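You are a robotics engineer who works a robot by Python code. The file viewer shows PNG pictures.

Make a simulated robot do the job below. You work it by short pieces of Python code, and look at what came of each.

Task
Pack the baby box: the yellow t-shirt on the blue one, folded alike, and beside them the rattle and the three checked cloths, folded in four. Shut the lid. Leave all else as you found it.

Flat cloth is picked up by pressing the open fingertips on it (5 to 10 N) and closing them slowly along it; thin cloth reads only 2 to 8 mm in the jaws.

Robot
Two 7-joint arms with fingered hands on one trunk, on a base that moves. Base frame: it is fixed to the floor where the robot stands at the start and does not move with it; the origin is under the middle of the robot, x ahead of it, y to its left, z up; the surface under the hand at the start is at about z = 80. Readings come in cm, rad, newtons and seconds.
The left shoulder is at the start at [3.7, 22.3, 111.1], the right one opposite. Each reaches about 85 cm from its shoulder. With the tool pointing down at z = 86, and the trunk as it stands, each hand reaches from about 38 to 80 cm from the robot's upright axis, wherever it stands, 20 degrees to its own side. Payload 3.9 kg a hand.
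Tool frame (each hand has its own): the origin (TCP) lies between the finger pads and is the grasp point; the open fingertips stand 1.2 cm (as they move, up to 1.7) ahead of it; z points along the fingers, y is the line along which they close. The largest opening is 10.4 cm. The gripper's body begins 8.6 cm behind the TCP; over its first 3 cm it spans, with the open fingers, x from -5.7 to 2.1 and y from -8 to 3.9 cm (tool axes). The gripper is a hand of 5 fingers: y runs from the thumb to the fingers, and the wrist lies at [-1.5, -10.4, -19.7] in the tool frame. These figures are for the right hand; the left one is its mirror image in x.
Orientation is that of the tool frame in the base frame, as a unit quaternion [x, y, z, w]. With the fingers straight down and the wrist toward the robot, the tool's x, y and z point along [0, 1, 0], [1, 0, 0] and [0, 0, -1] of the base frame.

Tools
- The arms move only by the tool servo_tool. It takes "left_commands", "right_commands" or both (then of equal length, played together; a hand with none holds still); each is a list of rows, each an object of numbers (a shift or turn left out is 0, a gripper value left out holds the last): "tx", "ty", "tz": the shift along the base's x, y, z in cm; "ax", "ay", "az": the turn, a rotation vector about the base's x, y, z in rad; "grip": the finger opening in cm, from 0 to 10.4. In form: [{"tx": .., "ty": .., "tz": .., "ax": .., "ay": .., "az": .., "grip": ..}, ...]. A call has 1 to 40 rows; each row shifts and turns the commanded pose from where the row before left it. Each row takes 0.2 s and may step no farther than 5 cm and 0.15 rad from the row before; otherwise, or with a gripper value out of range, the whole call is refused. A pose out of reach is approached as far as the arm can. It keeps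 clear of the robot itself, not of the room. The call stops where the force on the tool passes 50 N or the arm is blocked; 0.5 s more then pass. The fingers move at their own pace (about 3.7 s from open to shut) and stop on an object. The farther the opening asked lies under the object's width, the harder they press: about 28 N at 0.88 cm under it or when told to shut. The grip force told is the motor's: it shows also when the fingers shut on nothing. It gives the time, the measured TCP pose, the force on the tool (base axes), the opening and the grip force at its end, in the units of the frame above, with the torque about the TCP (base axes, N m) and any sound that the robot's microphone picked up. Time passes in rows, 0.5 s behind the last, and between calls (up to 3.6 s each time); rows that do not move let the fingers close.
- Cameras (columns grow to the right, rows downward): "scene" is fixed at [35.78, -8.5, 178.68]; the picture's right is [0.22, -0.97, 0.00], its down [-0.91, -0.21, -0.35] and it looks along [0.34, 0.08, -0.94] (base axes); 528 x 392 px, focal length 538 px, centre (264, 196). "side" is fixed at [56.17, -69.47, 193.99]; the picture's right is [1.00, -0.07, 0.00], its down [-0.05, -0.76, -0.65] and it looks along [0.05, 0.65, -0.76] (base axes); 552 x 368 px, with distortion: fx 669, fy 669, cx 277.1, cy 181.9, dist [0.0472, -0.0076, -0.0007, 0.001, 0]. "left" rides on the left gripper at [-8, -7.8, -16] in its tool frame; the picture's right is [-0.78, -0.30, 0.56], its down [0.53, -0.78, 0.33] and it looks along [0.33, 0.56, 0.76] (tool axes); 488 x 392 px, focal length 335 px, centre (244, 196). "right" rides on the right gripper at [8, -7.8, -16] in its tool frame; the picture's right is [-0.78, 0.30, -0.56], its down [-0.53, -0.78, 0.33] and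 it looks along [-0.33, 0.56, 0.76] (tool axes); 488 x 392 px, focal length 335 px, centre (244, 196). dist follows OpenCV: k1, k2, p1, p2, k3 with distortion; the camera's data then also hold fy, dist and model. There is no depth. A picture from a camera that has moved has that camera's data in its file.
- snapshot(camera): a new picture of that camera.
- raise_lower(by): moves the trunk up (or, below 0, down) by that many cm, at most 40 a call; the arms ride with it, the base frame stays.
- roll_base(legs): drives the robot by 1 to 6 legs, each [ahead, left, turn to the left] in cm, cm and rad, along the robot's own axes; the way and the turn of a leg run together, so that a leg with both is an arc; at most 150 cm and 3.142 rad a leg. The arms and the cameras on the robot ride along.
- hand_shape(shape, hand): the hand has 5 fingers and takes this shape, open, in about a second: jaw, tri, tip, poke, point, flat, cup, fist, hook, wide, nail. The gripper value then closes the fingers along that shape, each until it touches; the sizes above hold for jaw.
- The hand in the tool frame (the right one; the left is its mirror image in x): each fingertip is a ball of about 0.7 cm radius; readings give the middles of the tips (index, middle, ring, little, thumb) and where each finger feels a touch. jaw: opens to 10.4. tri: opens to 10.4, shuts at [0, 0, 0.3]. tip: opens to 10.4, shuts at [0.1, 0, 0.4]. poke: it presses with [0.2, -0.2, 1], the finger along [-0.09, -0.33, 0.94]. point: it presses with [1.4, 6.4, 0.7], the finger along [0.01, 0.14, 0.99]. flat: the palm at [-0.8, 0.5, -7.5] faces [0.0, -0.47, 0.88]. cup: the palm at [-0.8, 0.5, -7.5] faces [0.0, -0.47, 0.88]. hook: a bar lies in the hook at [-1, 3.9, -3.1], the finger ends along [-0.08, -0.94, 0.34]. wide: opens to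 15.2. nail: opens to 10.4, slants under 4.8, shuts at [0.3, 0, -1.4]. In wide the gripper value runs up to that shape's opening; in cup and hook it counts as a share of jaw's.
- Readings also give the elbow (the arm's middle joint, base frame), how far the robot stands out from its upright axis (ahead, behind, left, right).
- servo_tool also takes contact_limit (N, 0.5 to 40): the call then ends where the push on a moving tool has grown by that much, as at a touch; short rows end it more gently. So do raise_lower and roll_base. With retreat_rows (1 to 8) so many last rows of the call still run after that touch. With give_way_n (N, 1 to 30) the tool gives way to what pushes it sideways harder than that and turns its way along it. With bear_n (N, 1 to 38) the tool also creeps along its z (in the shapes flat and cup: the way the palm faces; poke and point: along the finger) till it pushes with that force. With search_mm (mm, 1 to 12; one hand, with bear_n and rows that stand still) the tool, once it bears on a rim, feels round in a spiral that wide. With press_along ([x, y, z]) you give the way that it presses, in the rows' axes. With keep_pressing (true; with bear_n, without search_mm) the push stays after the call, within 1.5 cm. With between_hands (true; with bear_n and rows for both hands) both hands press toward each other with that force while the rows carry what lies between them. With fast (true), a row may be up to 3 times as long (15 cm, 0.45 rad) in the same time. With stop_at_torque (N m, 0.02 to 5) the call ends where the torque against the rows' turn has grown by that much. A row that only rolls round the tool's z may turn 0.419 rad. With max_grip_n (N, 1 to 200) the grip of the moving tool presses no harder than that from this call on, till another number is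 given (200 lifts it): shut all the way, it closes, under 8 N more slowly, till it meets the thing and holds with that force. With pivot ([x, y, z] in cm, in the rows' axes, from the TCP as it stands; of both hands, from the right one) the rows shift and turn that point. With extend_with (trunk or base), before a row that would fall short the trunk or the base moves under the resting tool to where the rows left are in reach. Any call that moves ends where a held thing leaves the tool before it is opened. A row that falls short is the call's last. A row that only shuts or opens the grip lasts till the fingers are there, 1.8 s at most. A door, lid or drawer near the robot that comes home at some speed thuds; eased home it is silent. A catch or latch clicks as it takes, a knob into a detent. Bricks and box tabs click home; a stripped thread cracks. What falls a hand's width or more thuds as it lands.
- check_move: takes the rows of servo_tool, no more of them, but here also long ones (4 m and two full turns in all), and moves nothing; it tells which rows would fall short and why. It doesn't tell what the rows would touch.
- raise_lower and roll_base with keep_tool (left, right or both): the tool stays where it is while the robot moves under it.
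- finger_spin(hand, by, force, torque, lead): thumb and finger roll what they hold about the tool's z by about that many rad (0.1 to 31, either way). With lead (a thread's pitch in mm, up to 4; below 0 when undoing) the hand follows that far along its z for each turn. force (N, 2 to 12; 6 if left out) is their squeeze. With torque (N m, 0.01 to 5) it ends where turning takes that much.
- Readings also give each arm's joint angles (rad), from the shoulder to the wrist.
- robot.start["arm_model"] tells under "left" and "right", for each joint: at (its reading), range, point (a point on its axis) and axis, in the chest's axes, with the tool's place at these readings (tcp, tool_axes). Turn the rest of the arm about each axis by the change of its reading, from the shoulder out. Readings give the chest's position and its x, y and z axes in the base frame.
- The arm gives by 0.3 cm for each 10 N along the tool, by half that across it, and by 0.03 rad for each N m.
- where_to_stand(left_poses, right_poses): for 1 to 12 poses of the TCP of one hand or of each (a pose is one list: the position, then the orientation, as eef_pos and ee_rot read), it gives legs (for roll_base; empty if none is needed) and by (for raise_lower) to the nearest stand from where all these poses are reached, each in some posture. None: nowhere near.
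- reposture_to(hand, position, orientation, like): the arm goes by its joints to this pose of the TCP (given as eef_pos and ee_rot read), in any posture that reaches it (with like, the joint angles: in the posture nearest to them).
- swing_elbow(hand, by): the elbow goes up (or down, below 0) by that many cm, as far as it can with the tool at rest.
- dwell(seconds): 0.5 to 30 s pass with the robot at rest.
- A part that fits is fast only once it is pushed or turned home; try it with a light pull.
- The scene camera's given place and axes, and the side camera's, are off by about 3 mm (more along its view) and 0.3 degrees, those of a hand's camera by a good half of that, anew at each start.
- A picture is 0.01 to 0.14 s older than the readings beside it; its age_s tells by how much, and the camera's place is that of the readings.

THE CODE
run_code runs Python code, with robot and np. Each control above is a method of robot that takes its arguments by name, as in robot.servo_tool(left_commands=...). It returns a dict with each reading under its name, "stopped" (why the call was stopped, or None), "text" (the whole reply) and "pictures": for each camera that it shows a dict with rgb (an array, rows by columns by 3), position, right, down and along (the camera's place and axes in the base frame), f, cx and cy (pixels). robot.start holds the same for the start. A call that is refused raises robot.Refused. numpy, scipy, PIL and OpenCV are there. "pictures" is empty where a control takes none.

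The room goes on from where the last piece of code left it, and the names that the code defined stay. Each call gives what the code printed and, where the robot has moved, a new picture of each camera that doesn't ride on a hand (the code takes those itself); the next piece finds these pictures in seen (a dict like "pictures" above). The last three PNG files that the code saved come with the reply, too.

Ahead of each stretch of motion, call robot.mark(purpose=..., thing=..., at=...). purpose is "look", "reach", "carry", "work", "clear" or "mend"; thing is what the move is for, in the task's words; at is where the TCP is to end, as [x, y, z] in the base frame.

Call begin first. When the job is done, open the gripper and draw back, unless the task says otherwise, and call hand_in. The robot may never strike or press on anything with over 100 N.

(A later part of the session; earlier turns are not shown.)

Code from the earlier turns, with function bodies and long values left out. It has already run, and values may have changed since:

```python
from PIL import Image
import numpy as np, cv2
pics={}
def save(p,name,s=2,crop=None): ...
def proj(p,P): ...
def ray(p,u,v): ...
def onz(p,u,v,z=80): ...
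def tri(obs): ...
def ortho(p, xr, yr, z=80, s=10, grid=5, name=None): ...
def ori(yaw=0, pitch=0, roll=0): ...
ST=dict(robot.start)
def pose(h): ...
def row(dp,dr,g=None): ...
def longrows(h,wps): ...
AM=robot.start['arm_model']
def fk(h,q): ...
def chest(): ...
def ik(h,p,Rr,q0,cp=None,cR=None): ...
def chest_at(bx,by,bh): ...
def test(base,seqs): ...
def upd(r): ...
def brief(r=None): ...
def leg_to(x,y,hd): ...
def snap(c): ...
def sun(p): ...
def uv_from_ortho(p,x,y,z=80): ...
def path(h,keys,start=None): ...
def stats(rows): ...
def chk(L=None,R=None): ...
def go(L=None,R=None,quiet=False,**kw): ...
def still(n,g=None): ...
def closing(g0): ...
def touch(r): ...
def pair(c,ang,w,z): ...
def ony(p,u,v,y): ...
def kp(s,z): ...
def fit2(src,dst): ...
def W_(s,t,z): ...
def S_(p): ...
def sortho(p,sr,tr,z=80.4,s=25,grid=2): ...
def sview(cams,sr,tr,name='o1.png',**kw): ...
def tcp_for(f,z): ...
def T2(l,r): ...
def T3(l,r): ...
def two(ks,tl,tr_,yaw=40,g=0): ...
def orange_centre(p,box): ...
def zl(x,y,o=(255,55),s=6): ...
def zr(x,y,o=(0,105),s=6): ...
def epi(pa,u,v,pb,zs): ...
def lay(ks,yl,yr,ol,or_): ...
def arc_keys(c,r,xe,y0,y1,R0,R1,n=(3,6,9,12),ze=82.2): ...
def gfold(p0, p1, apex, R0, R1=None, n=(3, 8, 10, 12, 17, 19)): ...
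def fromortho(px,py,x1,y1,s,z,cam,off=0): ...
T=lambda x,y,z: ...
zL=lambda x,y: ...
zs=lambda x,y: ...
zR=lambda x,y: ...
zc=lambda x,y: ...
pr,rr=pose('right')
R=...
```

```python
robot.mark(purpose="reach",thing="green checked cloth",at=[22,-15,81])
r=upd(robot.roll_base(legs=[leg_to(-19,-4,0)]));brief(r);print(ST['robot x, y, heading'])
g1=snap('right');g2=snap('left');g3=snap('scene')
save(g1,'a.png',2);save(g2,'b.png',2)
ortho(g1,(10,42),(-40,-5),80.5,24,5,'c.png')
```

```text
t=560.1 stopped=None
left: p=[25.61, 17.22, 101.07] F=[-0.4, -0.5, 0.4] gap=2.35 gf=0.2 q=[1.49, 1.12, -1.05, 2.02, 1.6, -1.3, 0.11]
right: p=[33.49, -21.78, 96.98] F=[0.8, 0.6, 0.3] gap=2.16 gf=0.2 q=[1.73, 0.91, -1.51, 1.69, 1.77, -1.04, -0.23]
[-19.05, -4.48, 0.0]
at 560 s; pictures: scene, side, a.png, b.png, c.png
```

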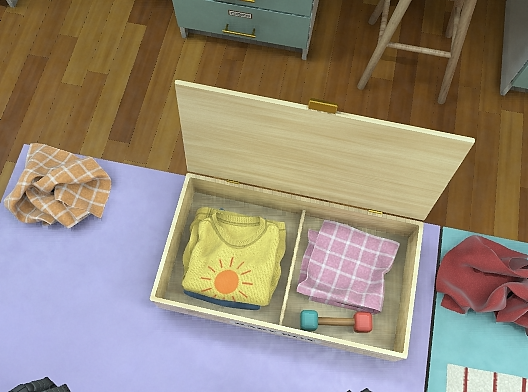

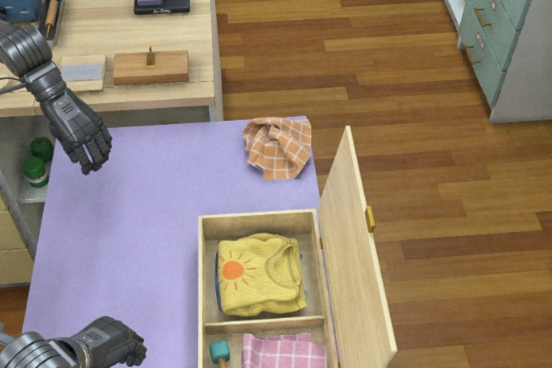

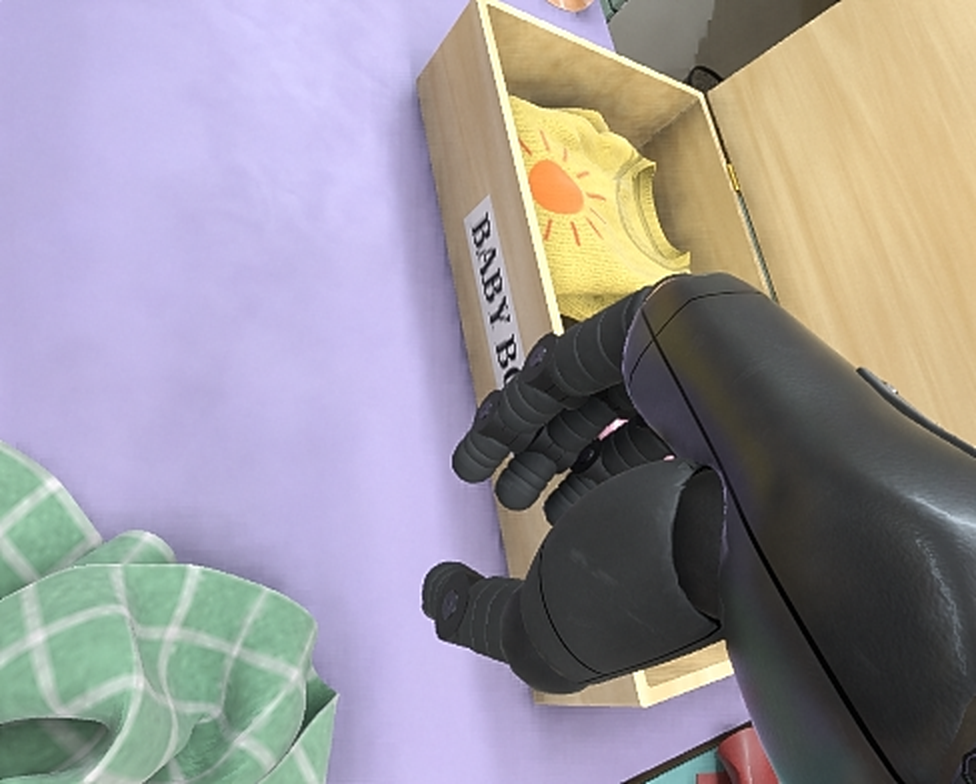

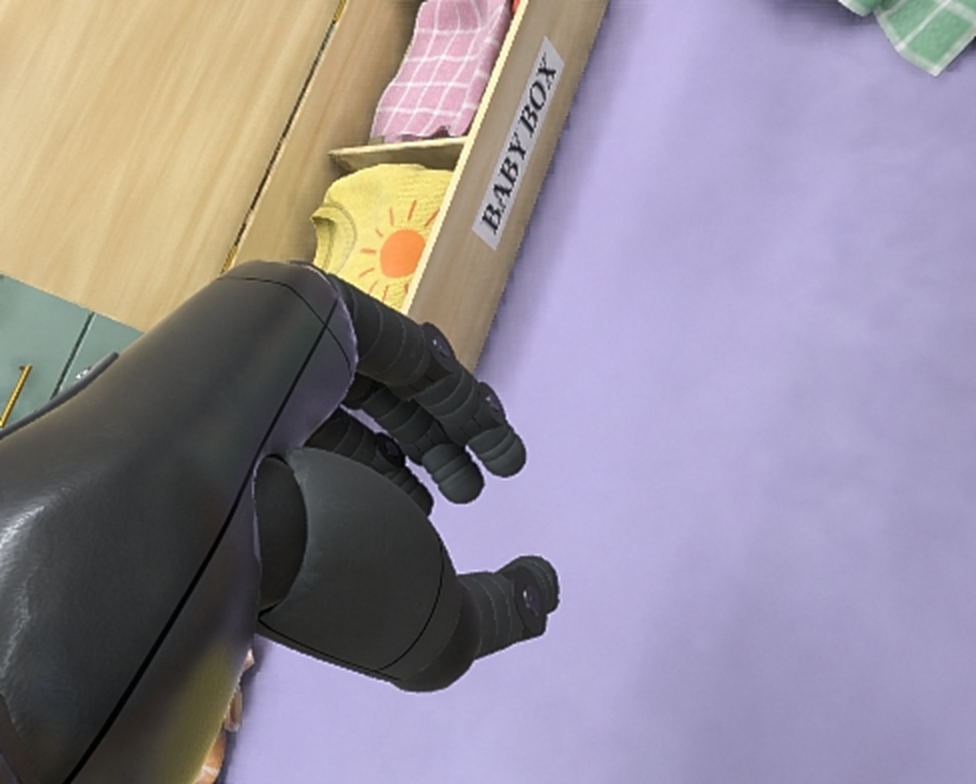

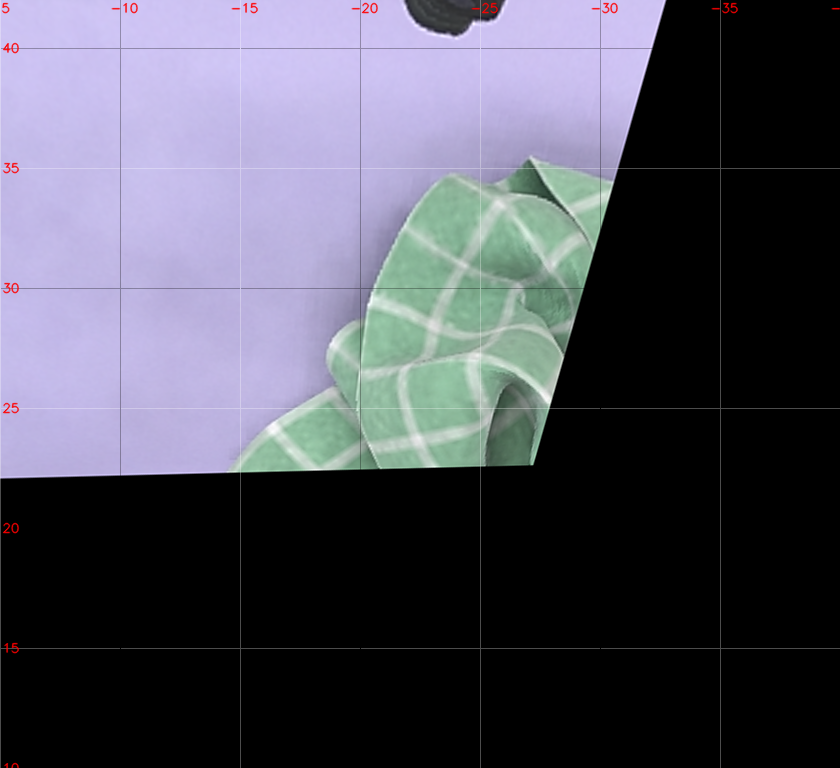

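```python
save(g2,'a.png',6,(400,0,488,60))
print(onz(g2,936/2,76/2,80.2),onz(g2,876/2,18/2,80.2),onz(g2,975/2,38/2,80.2))
ortho(g2,(10,42),(-30,-5),80.3,24,5,'b.png')
cands=[]
for k,v in list(globals().items()):
    if isinstance(v,dict) and 'rgb' in v and 'position' in v:
        uv,z=proj(v,[26,-25,81])
        H,W=np.asarray(v['rgb']).shape[:2]
        if z>0 and 20<uv[0]<W-20 and 20<uv[1]<H-20: cands.append((k,np.round(uv),round(float(z)),np.round(v['position'])))
for c in cands: print(c)
```

```text
[ 21.91079437 -13.82177765  80.2       ] [ 25.94586897 -18.57536761  80.2       ] [ 20.5143623  -16.08581558  80.2       ]
('g1', array([ 55., 347.]), 26, array([ 22., -24., 113.]))
at 560 s; pictures: a.png, b.png
```

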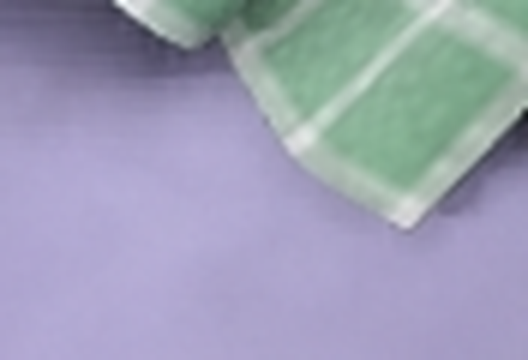

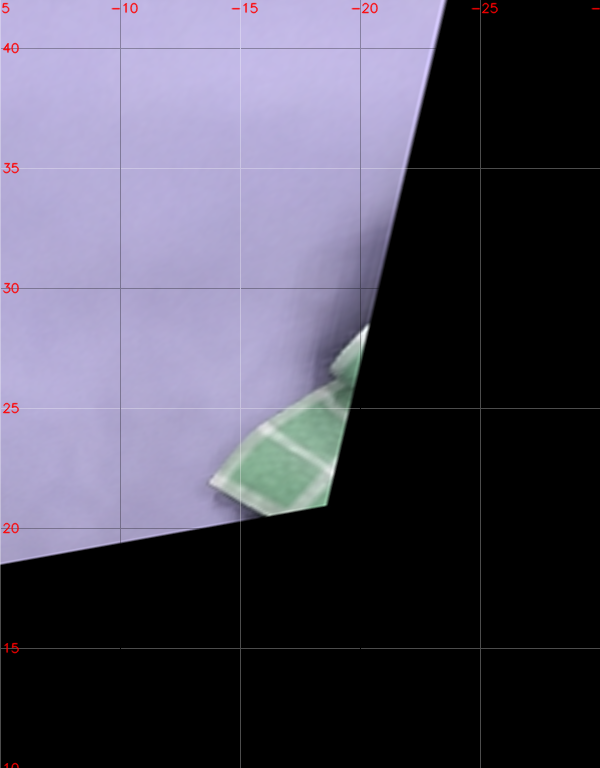

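```python
L=path('left',[(7,[23.2,-4,95],ori(-34,0),2.4),(12,[22.0,-15.2,87.5],ori(-31,0),2.4)])
if chk(L):
    robot.mark(purpose="reach",thing="green checked cloth",at=[22,-16.1,81])
    go(L)
    g4=snap('left');g5=snap('right');save(g4,'a.png',2);save(g5,'b.png',2)
    ortho(g4,(12,32),(-28,-6),80.3,36,2,'c.png')
```

```text
L (12, np.float64(3.5), np.float64(0.028))
['every row is in reach']
t=563.6 stopped=None
left: p=[22.0, -15.1, 87.49] F=[-0.2, -0.3, 0.2] gap=2.35 gf=0.0 q=[1.4, 0.18, -1.46, 1.93, 0.76, -1.45, 1.16]
right: p=[33.47, -21.9, 96.96] F=[0.4, 0.6, 0.8] gap=2.16 gf=0.1 q=[1.74, 0.91, -1.51, 1.7, 1.77, -1.04, -0.23]
at 564 s; pictures: scene, side, a.png, b.png, c.png
```

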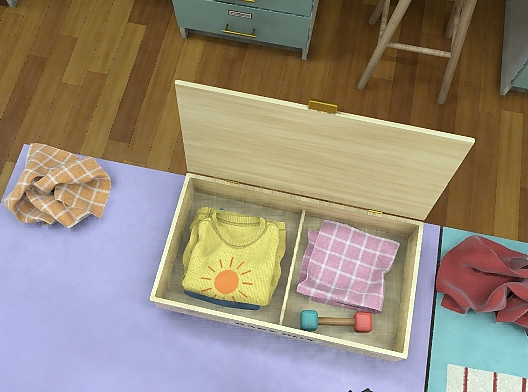

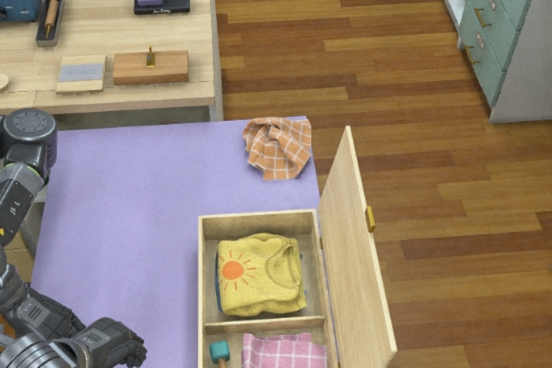

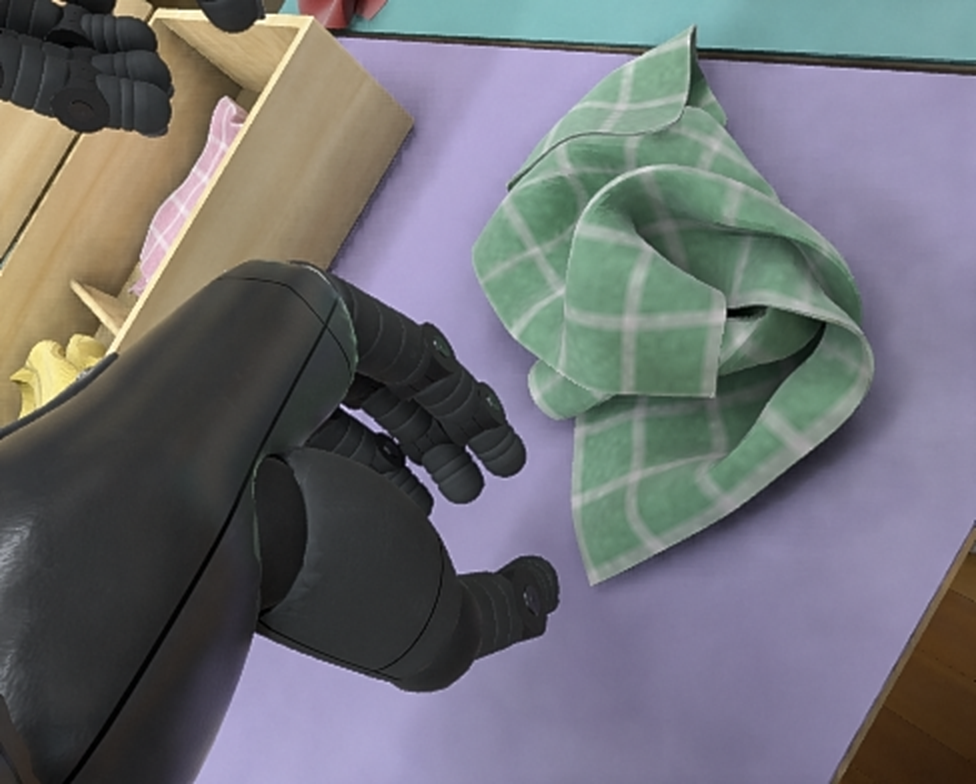

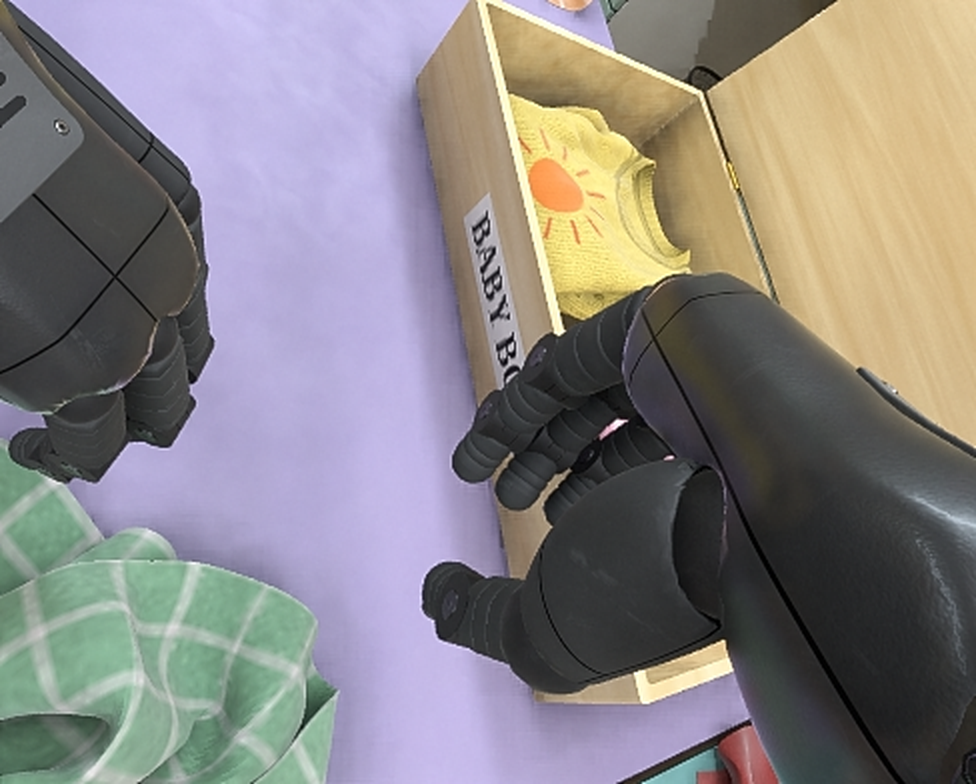

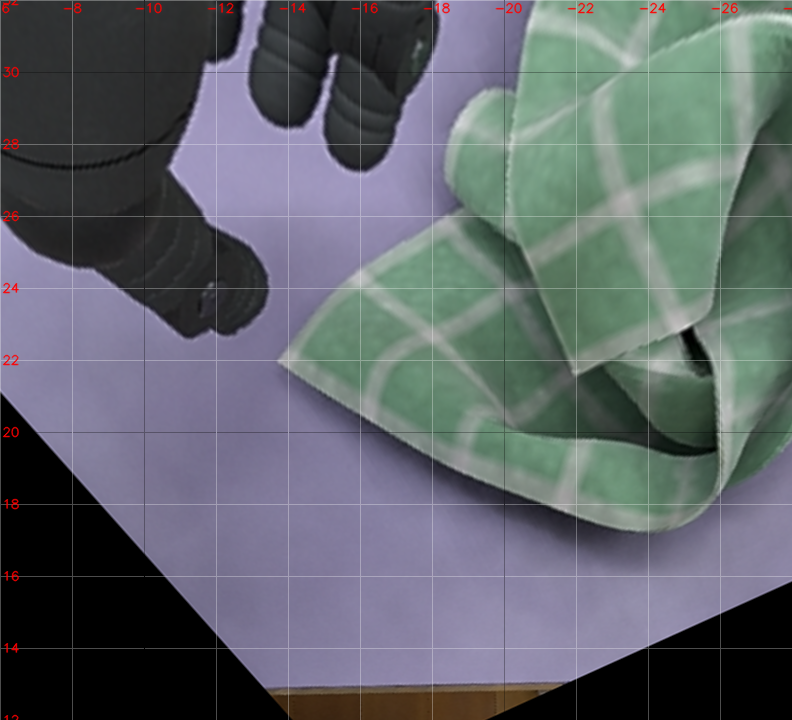

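```python
brief()
robot.mark(purpose="reach",thing="green checked cloth",at=[21.8,-15.9,81])
go(path('left',[(2,[21.8,-15.85,84.0],ori(-31,0),2.4),(4,[21.8,-15.9,81.9],ori(-31,0),2.4)]))
go(still(4),bear_n=6)
go(closing(2.4),bear_n=6,max_grip_n=15)
robot.mark(purpose="work",thing="green checked cloth",at=[27,8,117])
go(path('left',[(4,[21.9,-14.6,85.5],ori(-31,0),0)]))
g6=snap('left');g7=snap('right');save(g6,'a.png',2);save(g7,'b.png',2)
```

```text
t=563.6 stopped=None
left: p=[22.0, -15.1, 87.49] F=[-0.2, -0.3, 0.2] gap=2.35 gf=0.0 q=[1.4, 0.18, -1.46, 1.93, 0.76, -1.45, 1.16]
right: p=[33.47, -21.9, 96.96] F=[0.4, 0.6, 0.8] gap=2.16 gf=0.1 q=[1.74, 0.91, -1.51, 1.7, 1.77, -1.04, -0.23]
t=565.0 stopped=None
left: p=[21.84, -15.95, 81.87] F=[-0.3, -0.3, 0.3] gap=2.35 gf=0.1 q=[1.31, 0.16, -1.55, 1.87, 0.64, -1.37, 1.19]
right: p=[33.47, -21.91, 96.96] F=[0.6, 0.7, 1.2] gap=2.16 gf=0.0 q=[1.74, 0.91, -1.51, 1.7, 1.77, -1.04, -0.23]
t=566.1 stopped=None
left: p=[21.81, -15.98, 81.25] F=[-0.3, -0.3, 6.0] gap=2.38 gf=0.1 q=[1.3, 0.16, -1.56, 1.86, 0.62, -1.36, 1.19]
right: p=[33.43, -21.91, 96.98] F=[0.5, 0.6, 0.9] gap=2.16 gf=0.0 q=[1.74, 0.91, -1.51, 1.7, 1.77, -1.04, -0.23]
t=568.3 stopped=None
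left: p=[21.81, -16.02, 81.19] F=[-0.6, 0.6, 7.8] gap=1.1 gf=14.9 q=[1.3, 0.16, -1.56, 1.86, 0.61, -1.36, 1.19]
right: p=[33.45, -21.91, 96.95] F=[0.4, 0.6, 1.1] gap=2.16 gf=0.2 q=[1.73, 0.91, -1.51, 1.7, 1.77, -1.04, -0.23]
t=569.6 stopped=None
left: p=[21.85, -14.48, 85.12] F=[-0.4, -0.4, 0.0] gap=0.68 gf=15.8 q=[1.35, 0.2, -1.49, 1.94, 0.7, -1.42, 1.16]
right: p=[33.46, -21.91, 96.97] F=[0.9, 0.6, 0.6] gap=2.16 gf=0.1 q=[1.74, 0.91, -1.51, 1.7, 1.77, -1.04, -0.23]
at 570 s; pictures: scene, side, a.png, b.png
```

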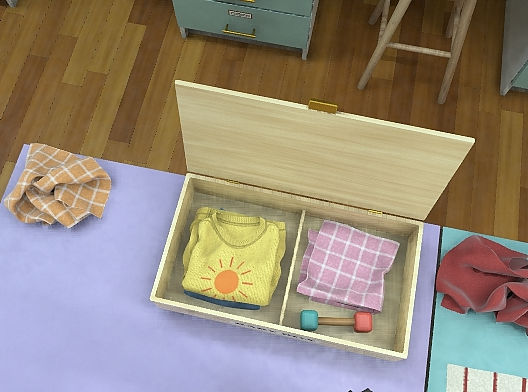

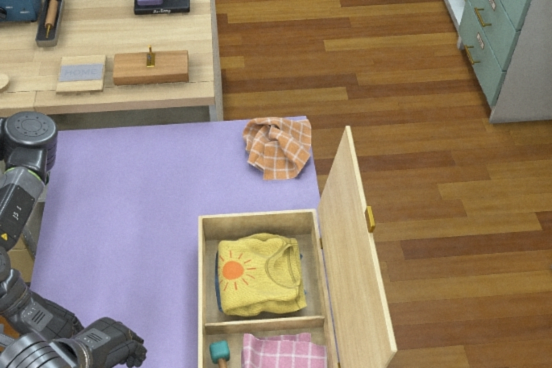

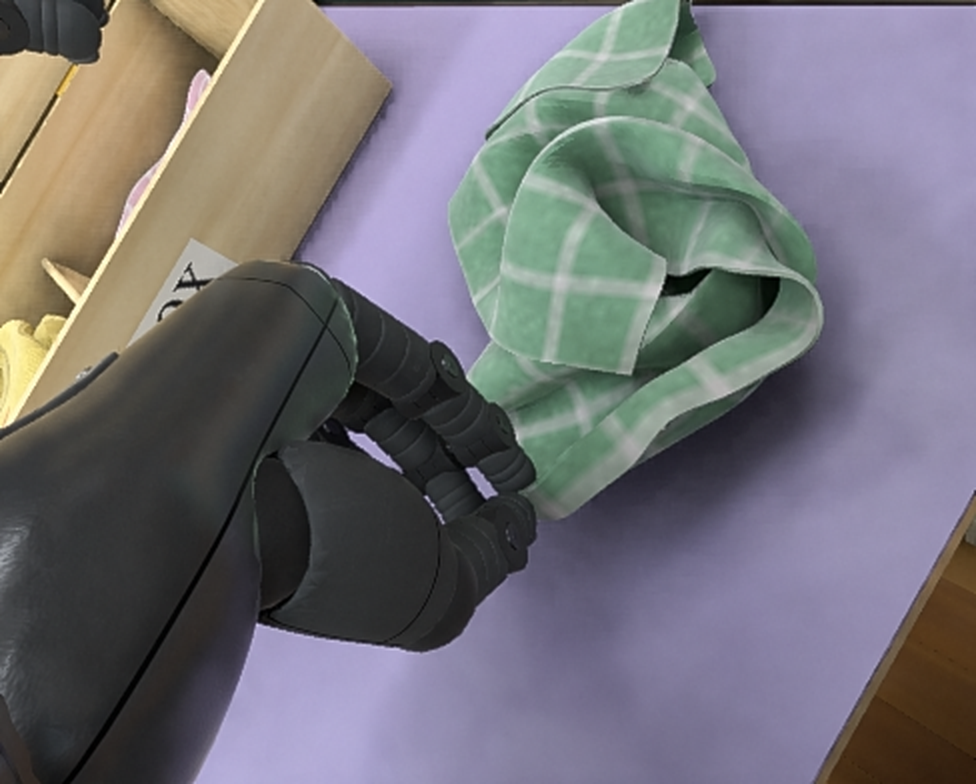

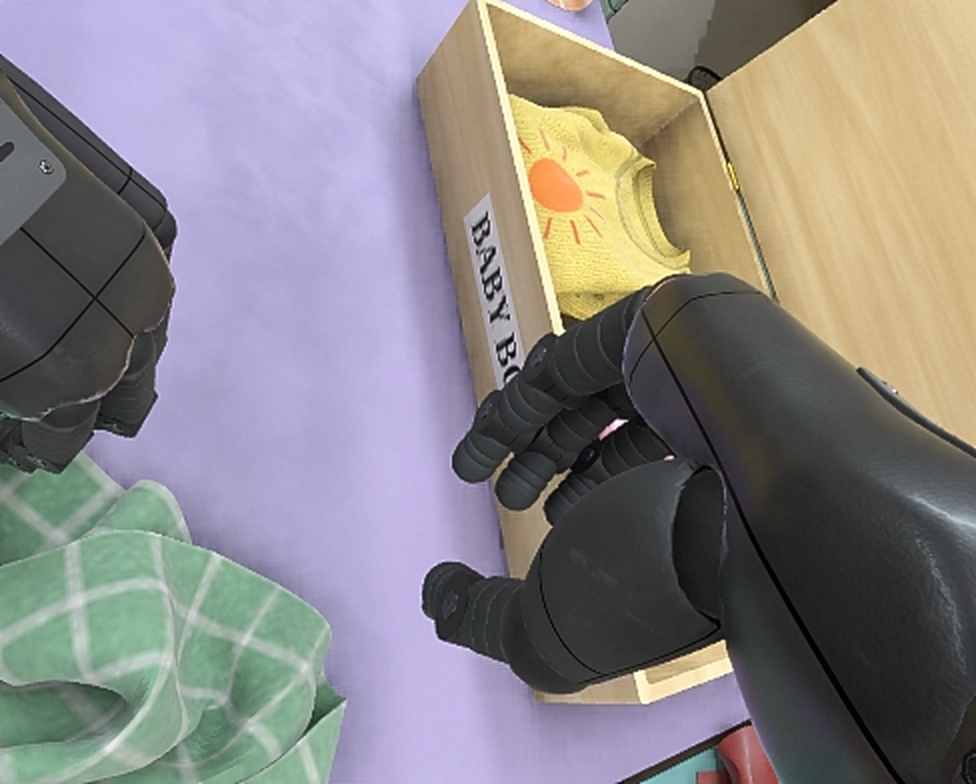

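```python
L=path('left',[(7,[23.5,-4,96],ori(-28,0),0),(15,[26,7,112],ori(-18,0),0),(22,[27,10,119.5],ori(-12,0),0)])
R=path('right',[(6,[33.3,-22,98],ori(55,0),4.2),(22,[26,-13,99],ori(8,0,35),4.2)])
if chk(L,R):
    robot.mark(purpose="work",thing="green checked cloth",at=[27,10,119.5])
    go(L,R)
    g6=snap('left');g7=snap('right');g8=snap('side');save(g6,'a.png',2);save(g7,'b.png',2);save(g8,'c.png',3,(0,80,260,368))
```

```text
L (22, np.float64(2.75), np.float64(0.022))
R (22, np.float64(1.22), np.float64(0.063))
['every row is in reach']
t=575.1 stopped=None
left: p=[27.07, 9.99, 119.52] F=[-0.3, -0.3, -0.1] gap=0.64 gf=15.2 q=[2.03, 0.68, -1.11, 1.77, 1.49, -1.79, 0.87]
right: p=[25.99, -12.95, 99.06] F=[0.6, 0.3, 0.6] gap=3.81 gf=0.0 q=[1.74, 1.02, -1.55, 2.18, 1.26, -0.83, 1.38]
at 576 s; pictures: scene, side, a.png, b.png, c.png
```

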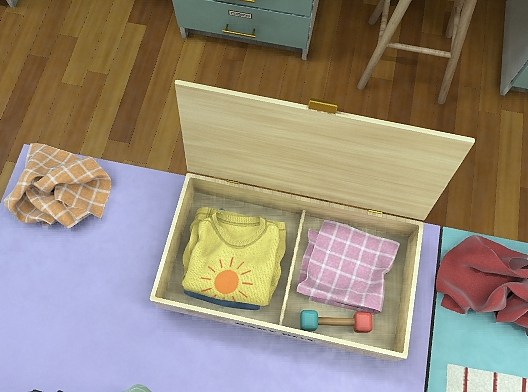

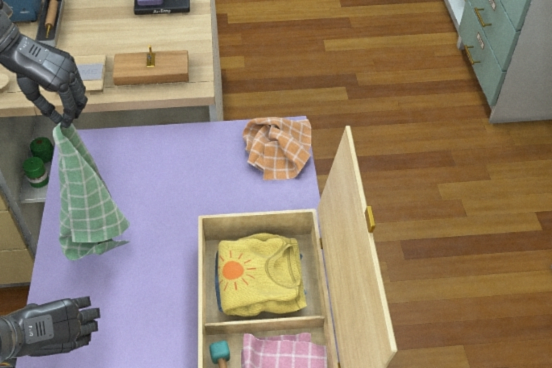

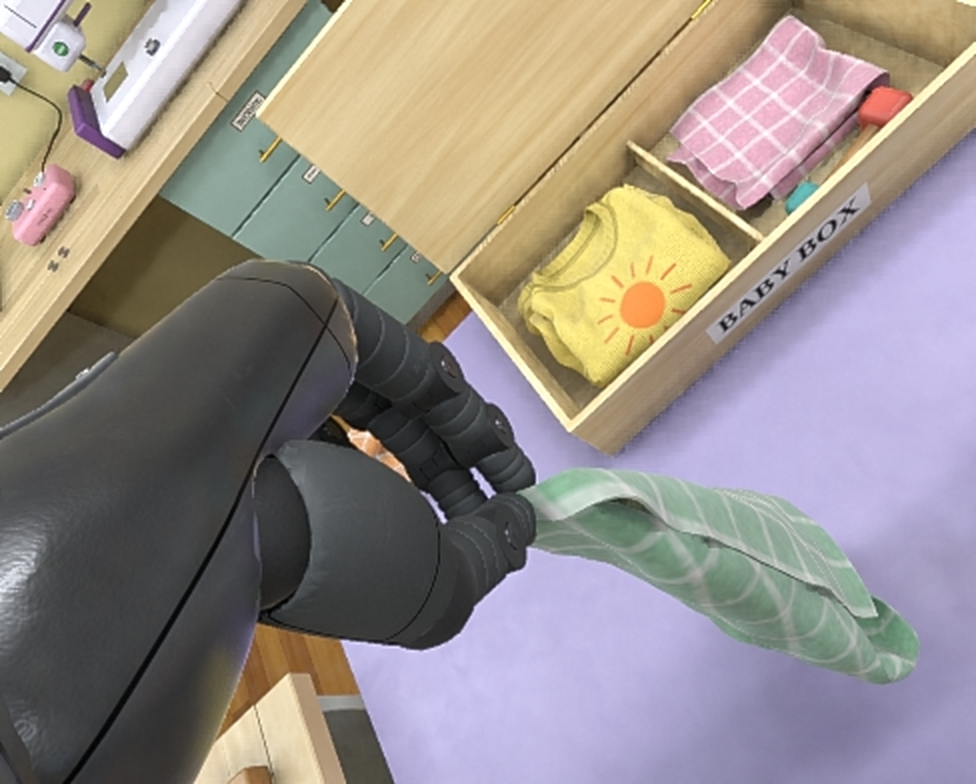

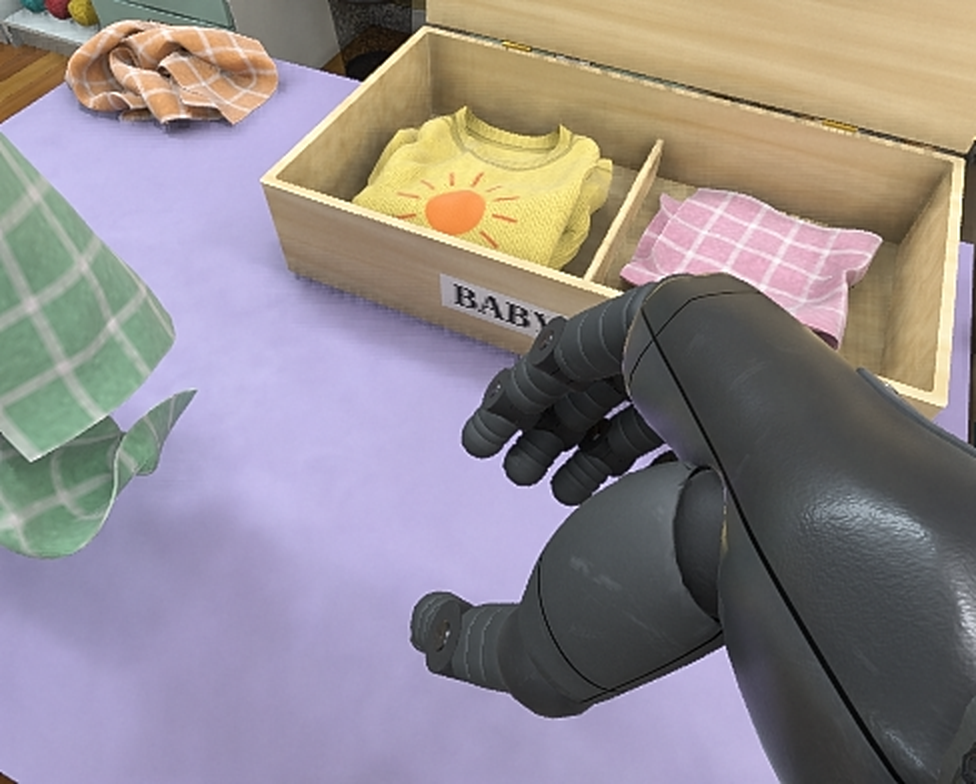

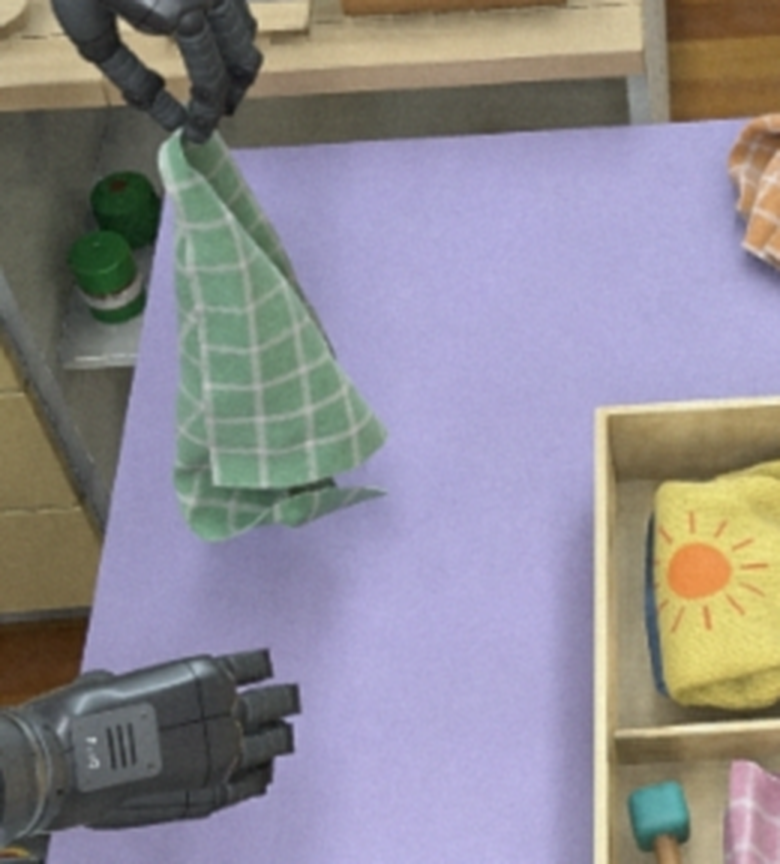

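```python
for i in range(3):
    g6=snap('left');g7=snap('right');g8=snap('side')
save(g6,'a.png',4,(244,200,488,392));save(g7,'b.png',4,(0,60,200,320));save(g8,'c.png',6,(30,110,160,280))
```

```text
at 578 s; pictures: a.png, b.png, c.png
```

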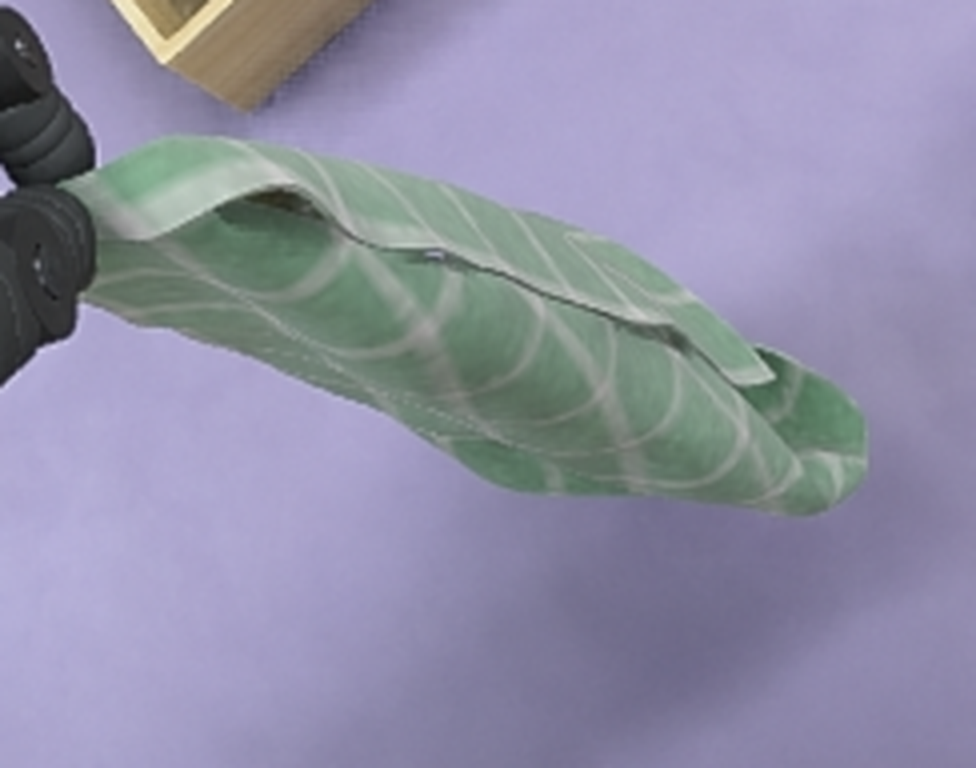

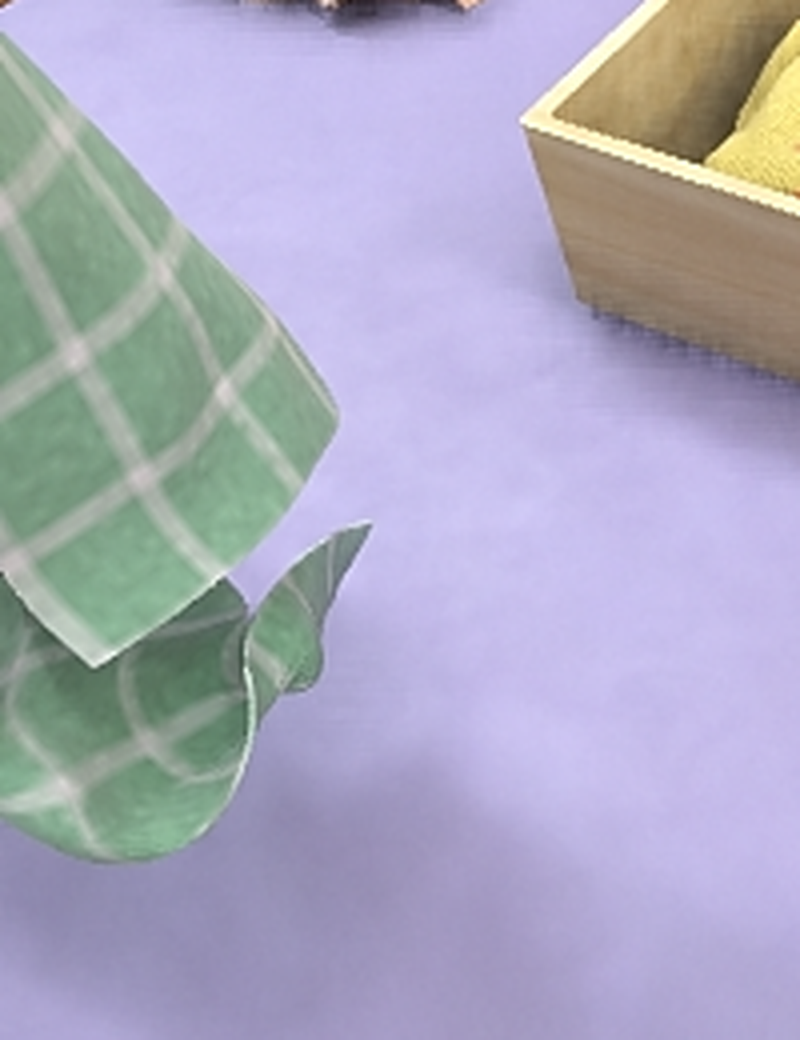

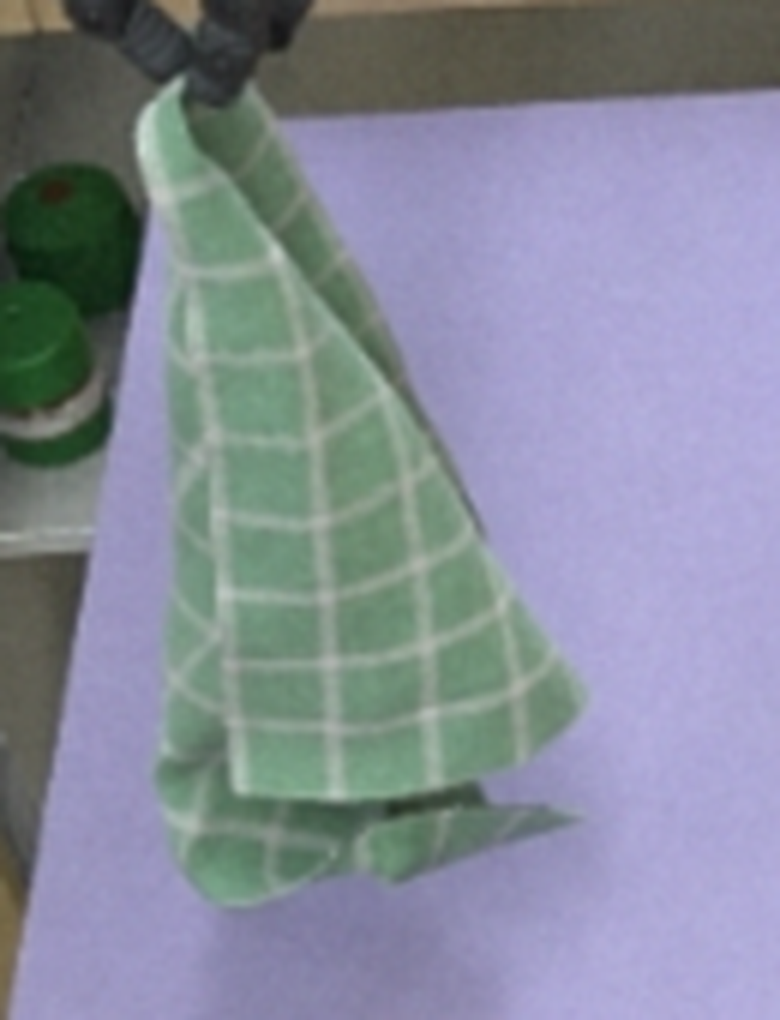

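```python
def Lc(u,v): return (g6,244+u/4,200+v/4)
def Rc(u,v): return (g7,u/4,60+v/4)
def Sc(u,v): return (g8,30+u/6,110+v/6)
pts={'corner':[Lc(775,380),Rc(95,667),Sc(236,795)],
'bot1':[Rc(225,577),Sc(335,799)],
'bot2':[Rc(300,503),Sc(435,789)],
'bot3':[Rc(335,432),Sc(524,762)],
'up1':[Rc(5,570),Sc(230,725)],
'in11':[Rc(140,480),Sc(335,724)],
'in21':[Rc(75,355),Sc(331,661)],
'in12':[Rc(225,392),Sc(430,718)],
'far':[Rc(372,522),Sc(585,820)]}
for k,v in pts.items():
    X,e=tri(v);print(k,np.round(X,1),e)
print(tri([Lc(865,470),Rc(130,862),Sc(235,905)]))
print(tri([Lc(800,475),Sc(160,770)]))
```

```text
corner [23.4  4.3 94. ] [array([0.3, 0.4]), array([-0.2, -0.8]), array([0.1, 0.3])]
bot1 [26.2  4.2 93.4] [array([-2., -1.]), array([0.2, 0.9])]
bot2 [28.9  5.2 92.3] [array([-2. , -1.1]), array([0.2, 1. ])]
bot3 [31.4  6.7 91.4] [array([-1.8, -1. ]), array([0.2, 0.9])]
up1 [23.6  5.2 96.4] [array([-0.8, -0.2]), array([0.1, 0.2])]
in11 [26.6  5.5 95.6] [array([-1.9, -0.7]), array([0.3, 0.7])]
in21 [27.1  5.5 98.6] [array([-1.7, -0.6]), array([0.3, 0.5])]
in12 [29.3  5.8 95.3] [array([-0.6, -0.3]), array([0.1, 0.2])]
far [32.1  8.6 85.6] [array([-0.8, -0.5]), array([0.1, 0.5])]
(array([21.37381124,  4.56343256, 88.14424983]), [array([-4.3, -0.8]), array([5.7, 0.2]), array([-3. , -0.5])])
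(array([21.20142203,  5.35369081, 94.31040941]), [array([2.3, 0.9]), array([ 1.1, -0.6])])
at 578 s; pictures: none, as the robot has not moved
```

```python
Ls=[(430,330),(605,395),(345,250),(740,430),(535,290),(670,375),(800,470),(630,460),(450,400),(790,385)]
Ss=[(213,445),(218,635),(175,680),(178,490),(195,825),(278,838),(190,365),(180,600),(160,770)]
for s in Ss:
    best=sorted([(np.abs(np.array(tri([Sc(*s),Lc(*l)])[1])).sum(),l) for l in Ls])[:2]
    print(s,[(round(e,1),l,np.round(tri([Sc(*s),Lc(*l)])[0],1).tolist()) for e,l in best])
print(tri([Sc(195,825),Rc(70,790)]),tri([Sc(278,838),Rc(148,745)]))
print(np.round(AM['right']['range'],2).tolist())
q0=np.array(ST['right_joint angles'])
for P in ([25.5,4,95.5],[31,-4,95.5]):
  for yaw in (-30,-45,-60):
    for roll in (45,60,80):
        q,e,er,J=ik('right',P,ori(yaw,0,roll),q0)
        print(P,yaw,roll,np.round(q,2),round(e,2),round(er,2),'elbow',np.round(J[3]))
```

```text
(213, 445) [(np.float64(4.9), (535, 290), [25.5, 6.3, 107.7]), (np.float64(10.0), (450, 400), [25.0, 9.1, 105.2])]
(218, 635) [(np.float64(0.0), (670, 375), [24.0, 5.8, 99.9]), (np.float64(4.8), (630, 460), [23.3, 8.0, 97.4])]
(175, 680) [(np.float64(1.1), (740, 430), [22.4, 5.6, 98.3]), (np.float64(7.8), (790, 385), [22.7, 4.2, 99.8])]
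(178, 490) [(np.float64(6.1), (605, 395), [23.8, 6.9, 105.1]), (np.float64(14.5), (535, 290), [25.0, 5.9, 107.1])]
(195, 825) [(np.float64(4.7), (800, 470), [21.5, 5.4, 91.3]), (np.float64(12.6), (790, 385), [22.7, 3.8, 93.8])]
(278, 838) [(np.float64(2.0), (740, 430), [23.5, 6.0, 89.5]), (np.float64(7.3), (790, 385), [23.7, 4.3, 91.5])]
(190, 365) [(np.float64(3.2), (430, 330), [25.3, 7.9, 109.6]), (np.float64(3.7), (450, 400), [24.7, 8.9, 108.3])]
(180, 600) [(np.float64(3.3), (670, 375), [23.5, 5.7, 102.0]), (np.float64(7.7), (630, 460), [22.9, 7.7, 99.7])]
(160, 770) [(np.float64(5.1), (800, 470), [21.3, 5.3, 94.5]), (np.float64(13.0), (790, 385), [22.3, 3.8, 96.7])]
(array([21.47597289,  4.97021415, 91.47685388]), [array([0.2, 0.8]), array([-2. , -0.8])]) (array([23.33033996,  6.03955066, 89.21741241]), [array([0.1, 0.3]), array([-0.7, -0.3])])
[[-1.15, 2.97], [-0.4, 2.57], [-2.57, 2.57], [0.03, 2.51], [-2.86, 2.86], [-2.01, 2.01], [-3.0, 3.0]]
[25.5, 4, 95.5] -30 45 [ 1.5   0.25 -1.54  2.15  0.46 -1.68  2.59] 0.0 0.0 elbow [ 16. -33. 106.]
[25.5, 4, 95.5] -30 60 [ 1.23  0.33 -1.47  2.22  0.06 -1.6   2.59] 0.0 0.0 elbow [ 14. -35.  98.]
[25.5, 4, 95.5] -30 80 [ 0.88  0.38 -1.37  2.2  -0.44 -1.31  2.69] 0.0 0.0 elbow [  7. -37.  90.]
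[25.5, 4, 95.5] -45 45 [ 1.54  0.1  -1.58  2.06  0.52 -1.94  2.82] 0.0 0.0 elbow [ 17. -28. 108.]
[25.5, 4, 95.5] -45 60 [ 1.3   0.15 -1.55  2.14  0.06 -1.93  2.79] 0.0 0.0 elbow [ 15. -30. 100.]
[25.5, 4, 95.5] -45 80 [ 1.04  0.21 -1.57  2.12 -0.48 -1.75  2.86] 0.0 0.0 elbow [ 11. -32.  93.]
[25.5, 4, 95.5] -60 45 [ 1.63 -0.   -1.63  1.89  0.68 -1.99  2.98] 1.98 0.07 elbow [ 17. -25. 110.]
[25.5, 4, 95.5] -60 60 [ 0.72 -0.15 -1.16  1.99 -0.68 -1.99  2.2 ] 0.0 0.0 elbow [  4. -20.  86.]
[25.5, 4, 95.5] -60 80 [ 0.94  0.02 -1.51  1.98 -0.64 -1.99  2.78] 0.0 0.0 elbow [  9. -26.  90.]
[31, -4, 95.5] -30 45 [ 1.48  0.54 -1.49  2.15  0.48 -1.45  2.43] 0.0 0.0 elbow [ 13. -42. 107.]
[31, -4, 95.5] -30 60 [ 1.21  0.61 -1.36  2.21  0.15 -1.31  2.5 ] 0.0 0.0 elbow [ 10. -44. 100.]
[31, -4, 95.5] -30 80 [ 0.75  0.59 -1.08  2.18 -0.29 -0.99  2.58] 0.0 0.0 elbow [  3. -44.  90.]
[31, -4, 95.5] -45 45 [ 1.53  0.39 -1.54  2.11  0.48 -1.74  2.67] 0.0 0.0 elbow [ 15. -37. 107.]
[31, -4, 95.5] -45 60 [ 1.28  0.45 -1.47  2.19  0.08 -1.68  2.7 ] 0.0 0.0 elbow [ 13. -39. 100.]
[31, -4, 95.5] -45 80 [ 0.99  0.49 -1.41  2.17 -0.42 -1.48  2.85] 0.0 0.0 elbow [  8. -41.  93.]
[31, -4, 95.5] -60 45 [ 1.56  0.24 -1.58  2.    0.56 -1.98  2.89] 0.0 0.0 elbow [ 17. -32. 108.]
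[31, -4, 95.5] -60 60 [ 1.08  0.23 -1.3   2.08 -0.15 -1.99  2.58] 0.01 0.0 elbow [ 12. -32.  94.]
[31, -4, 95.5] -60 80 [ 1.12  0.31 -1.56  2.07 -0.41 -1.88  2.97] 0.0 0.0 elbow [ 12. -35.  95.]
at 578 s; pictures: none, as the robot has not moved
```

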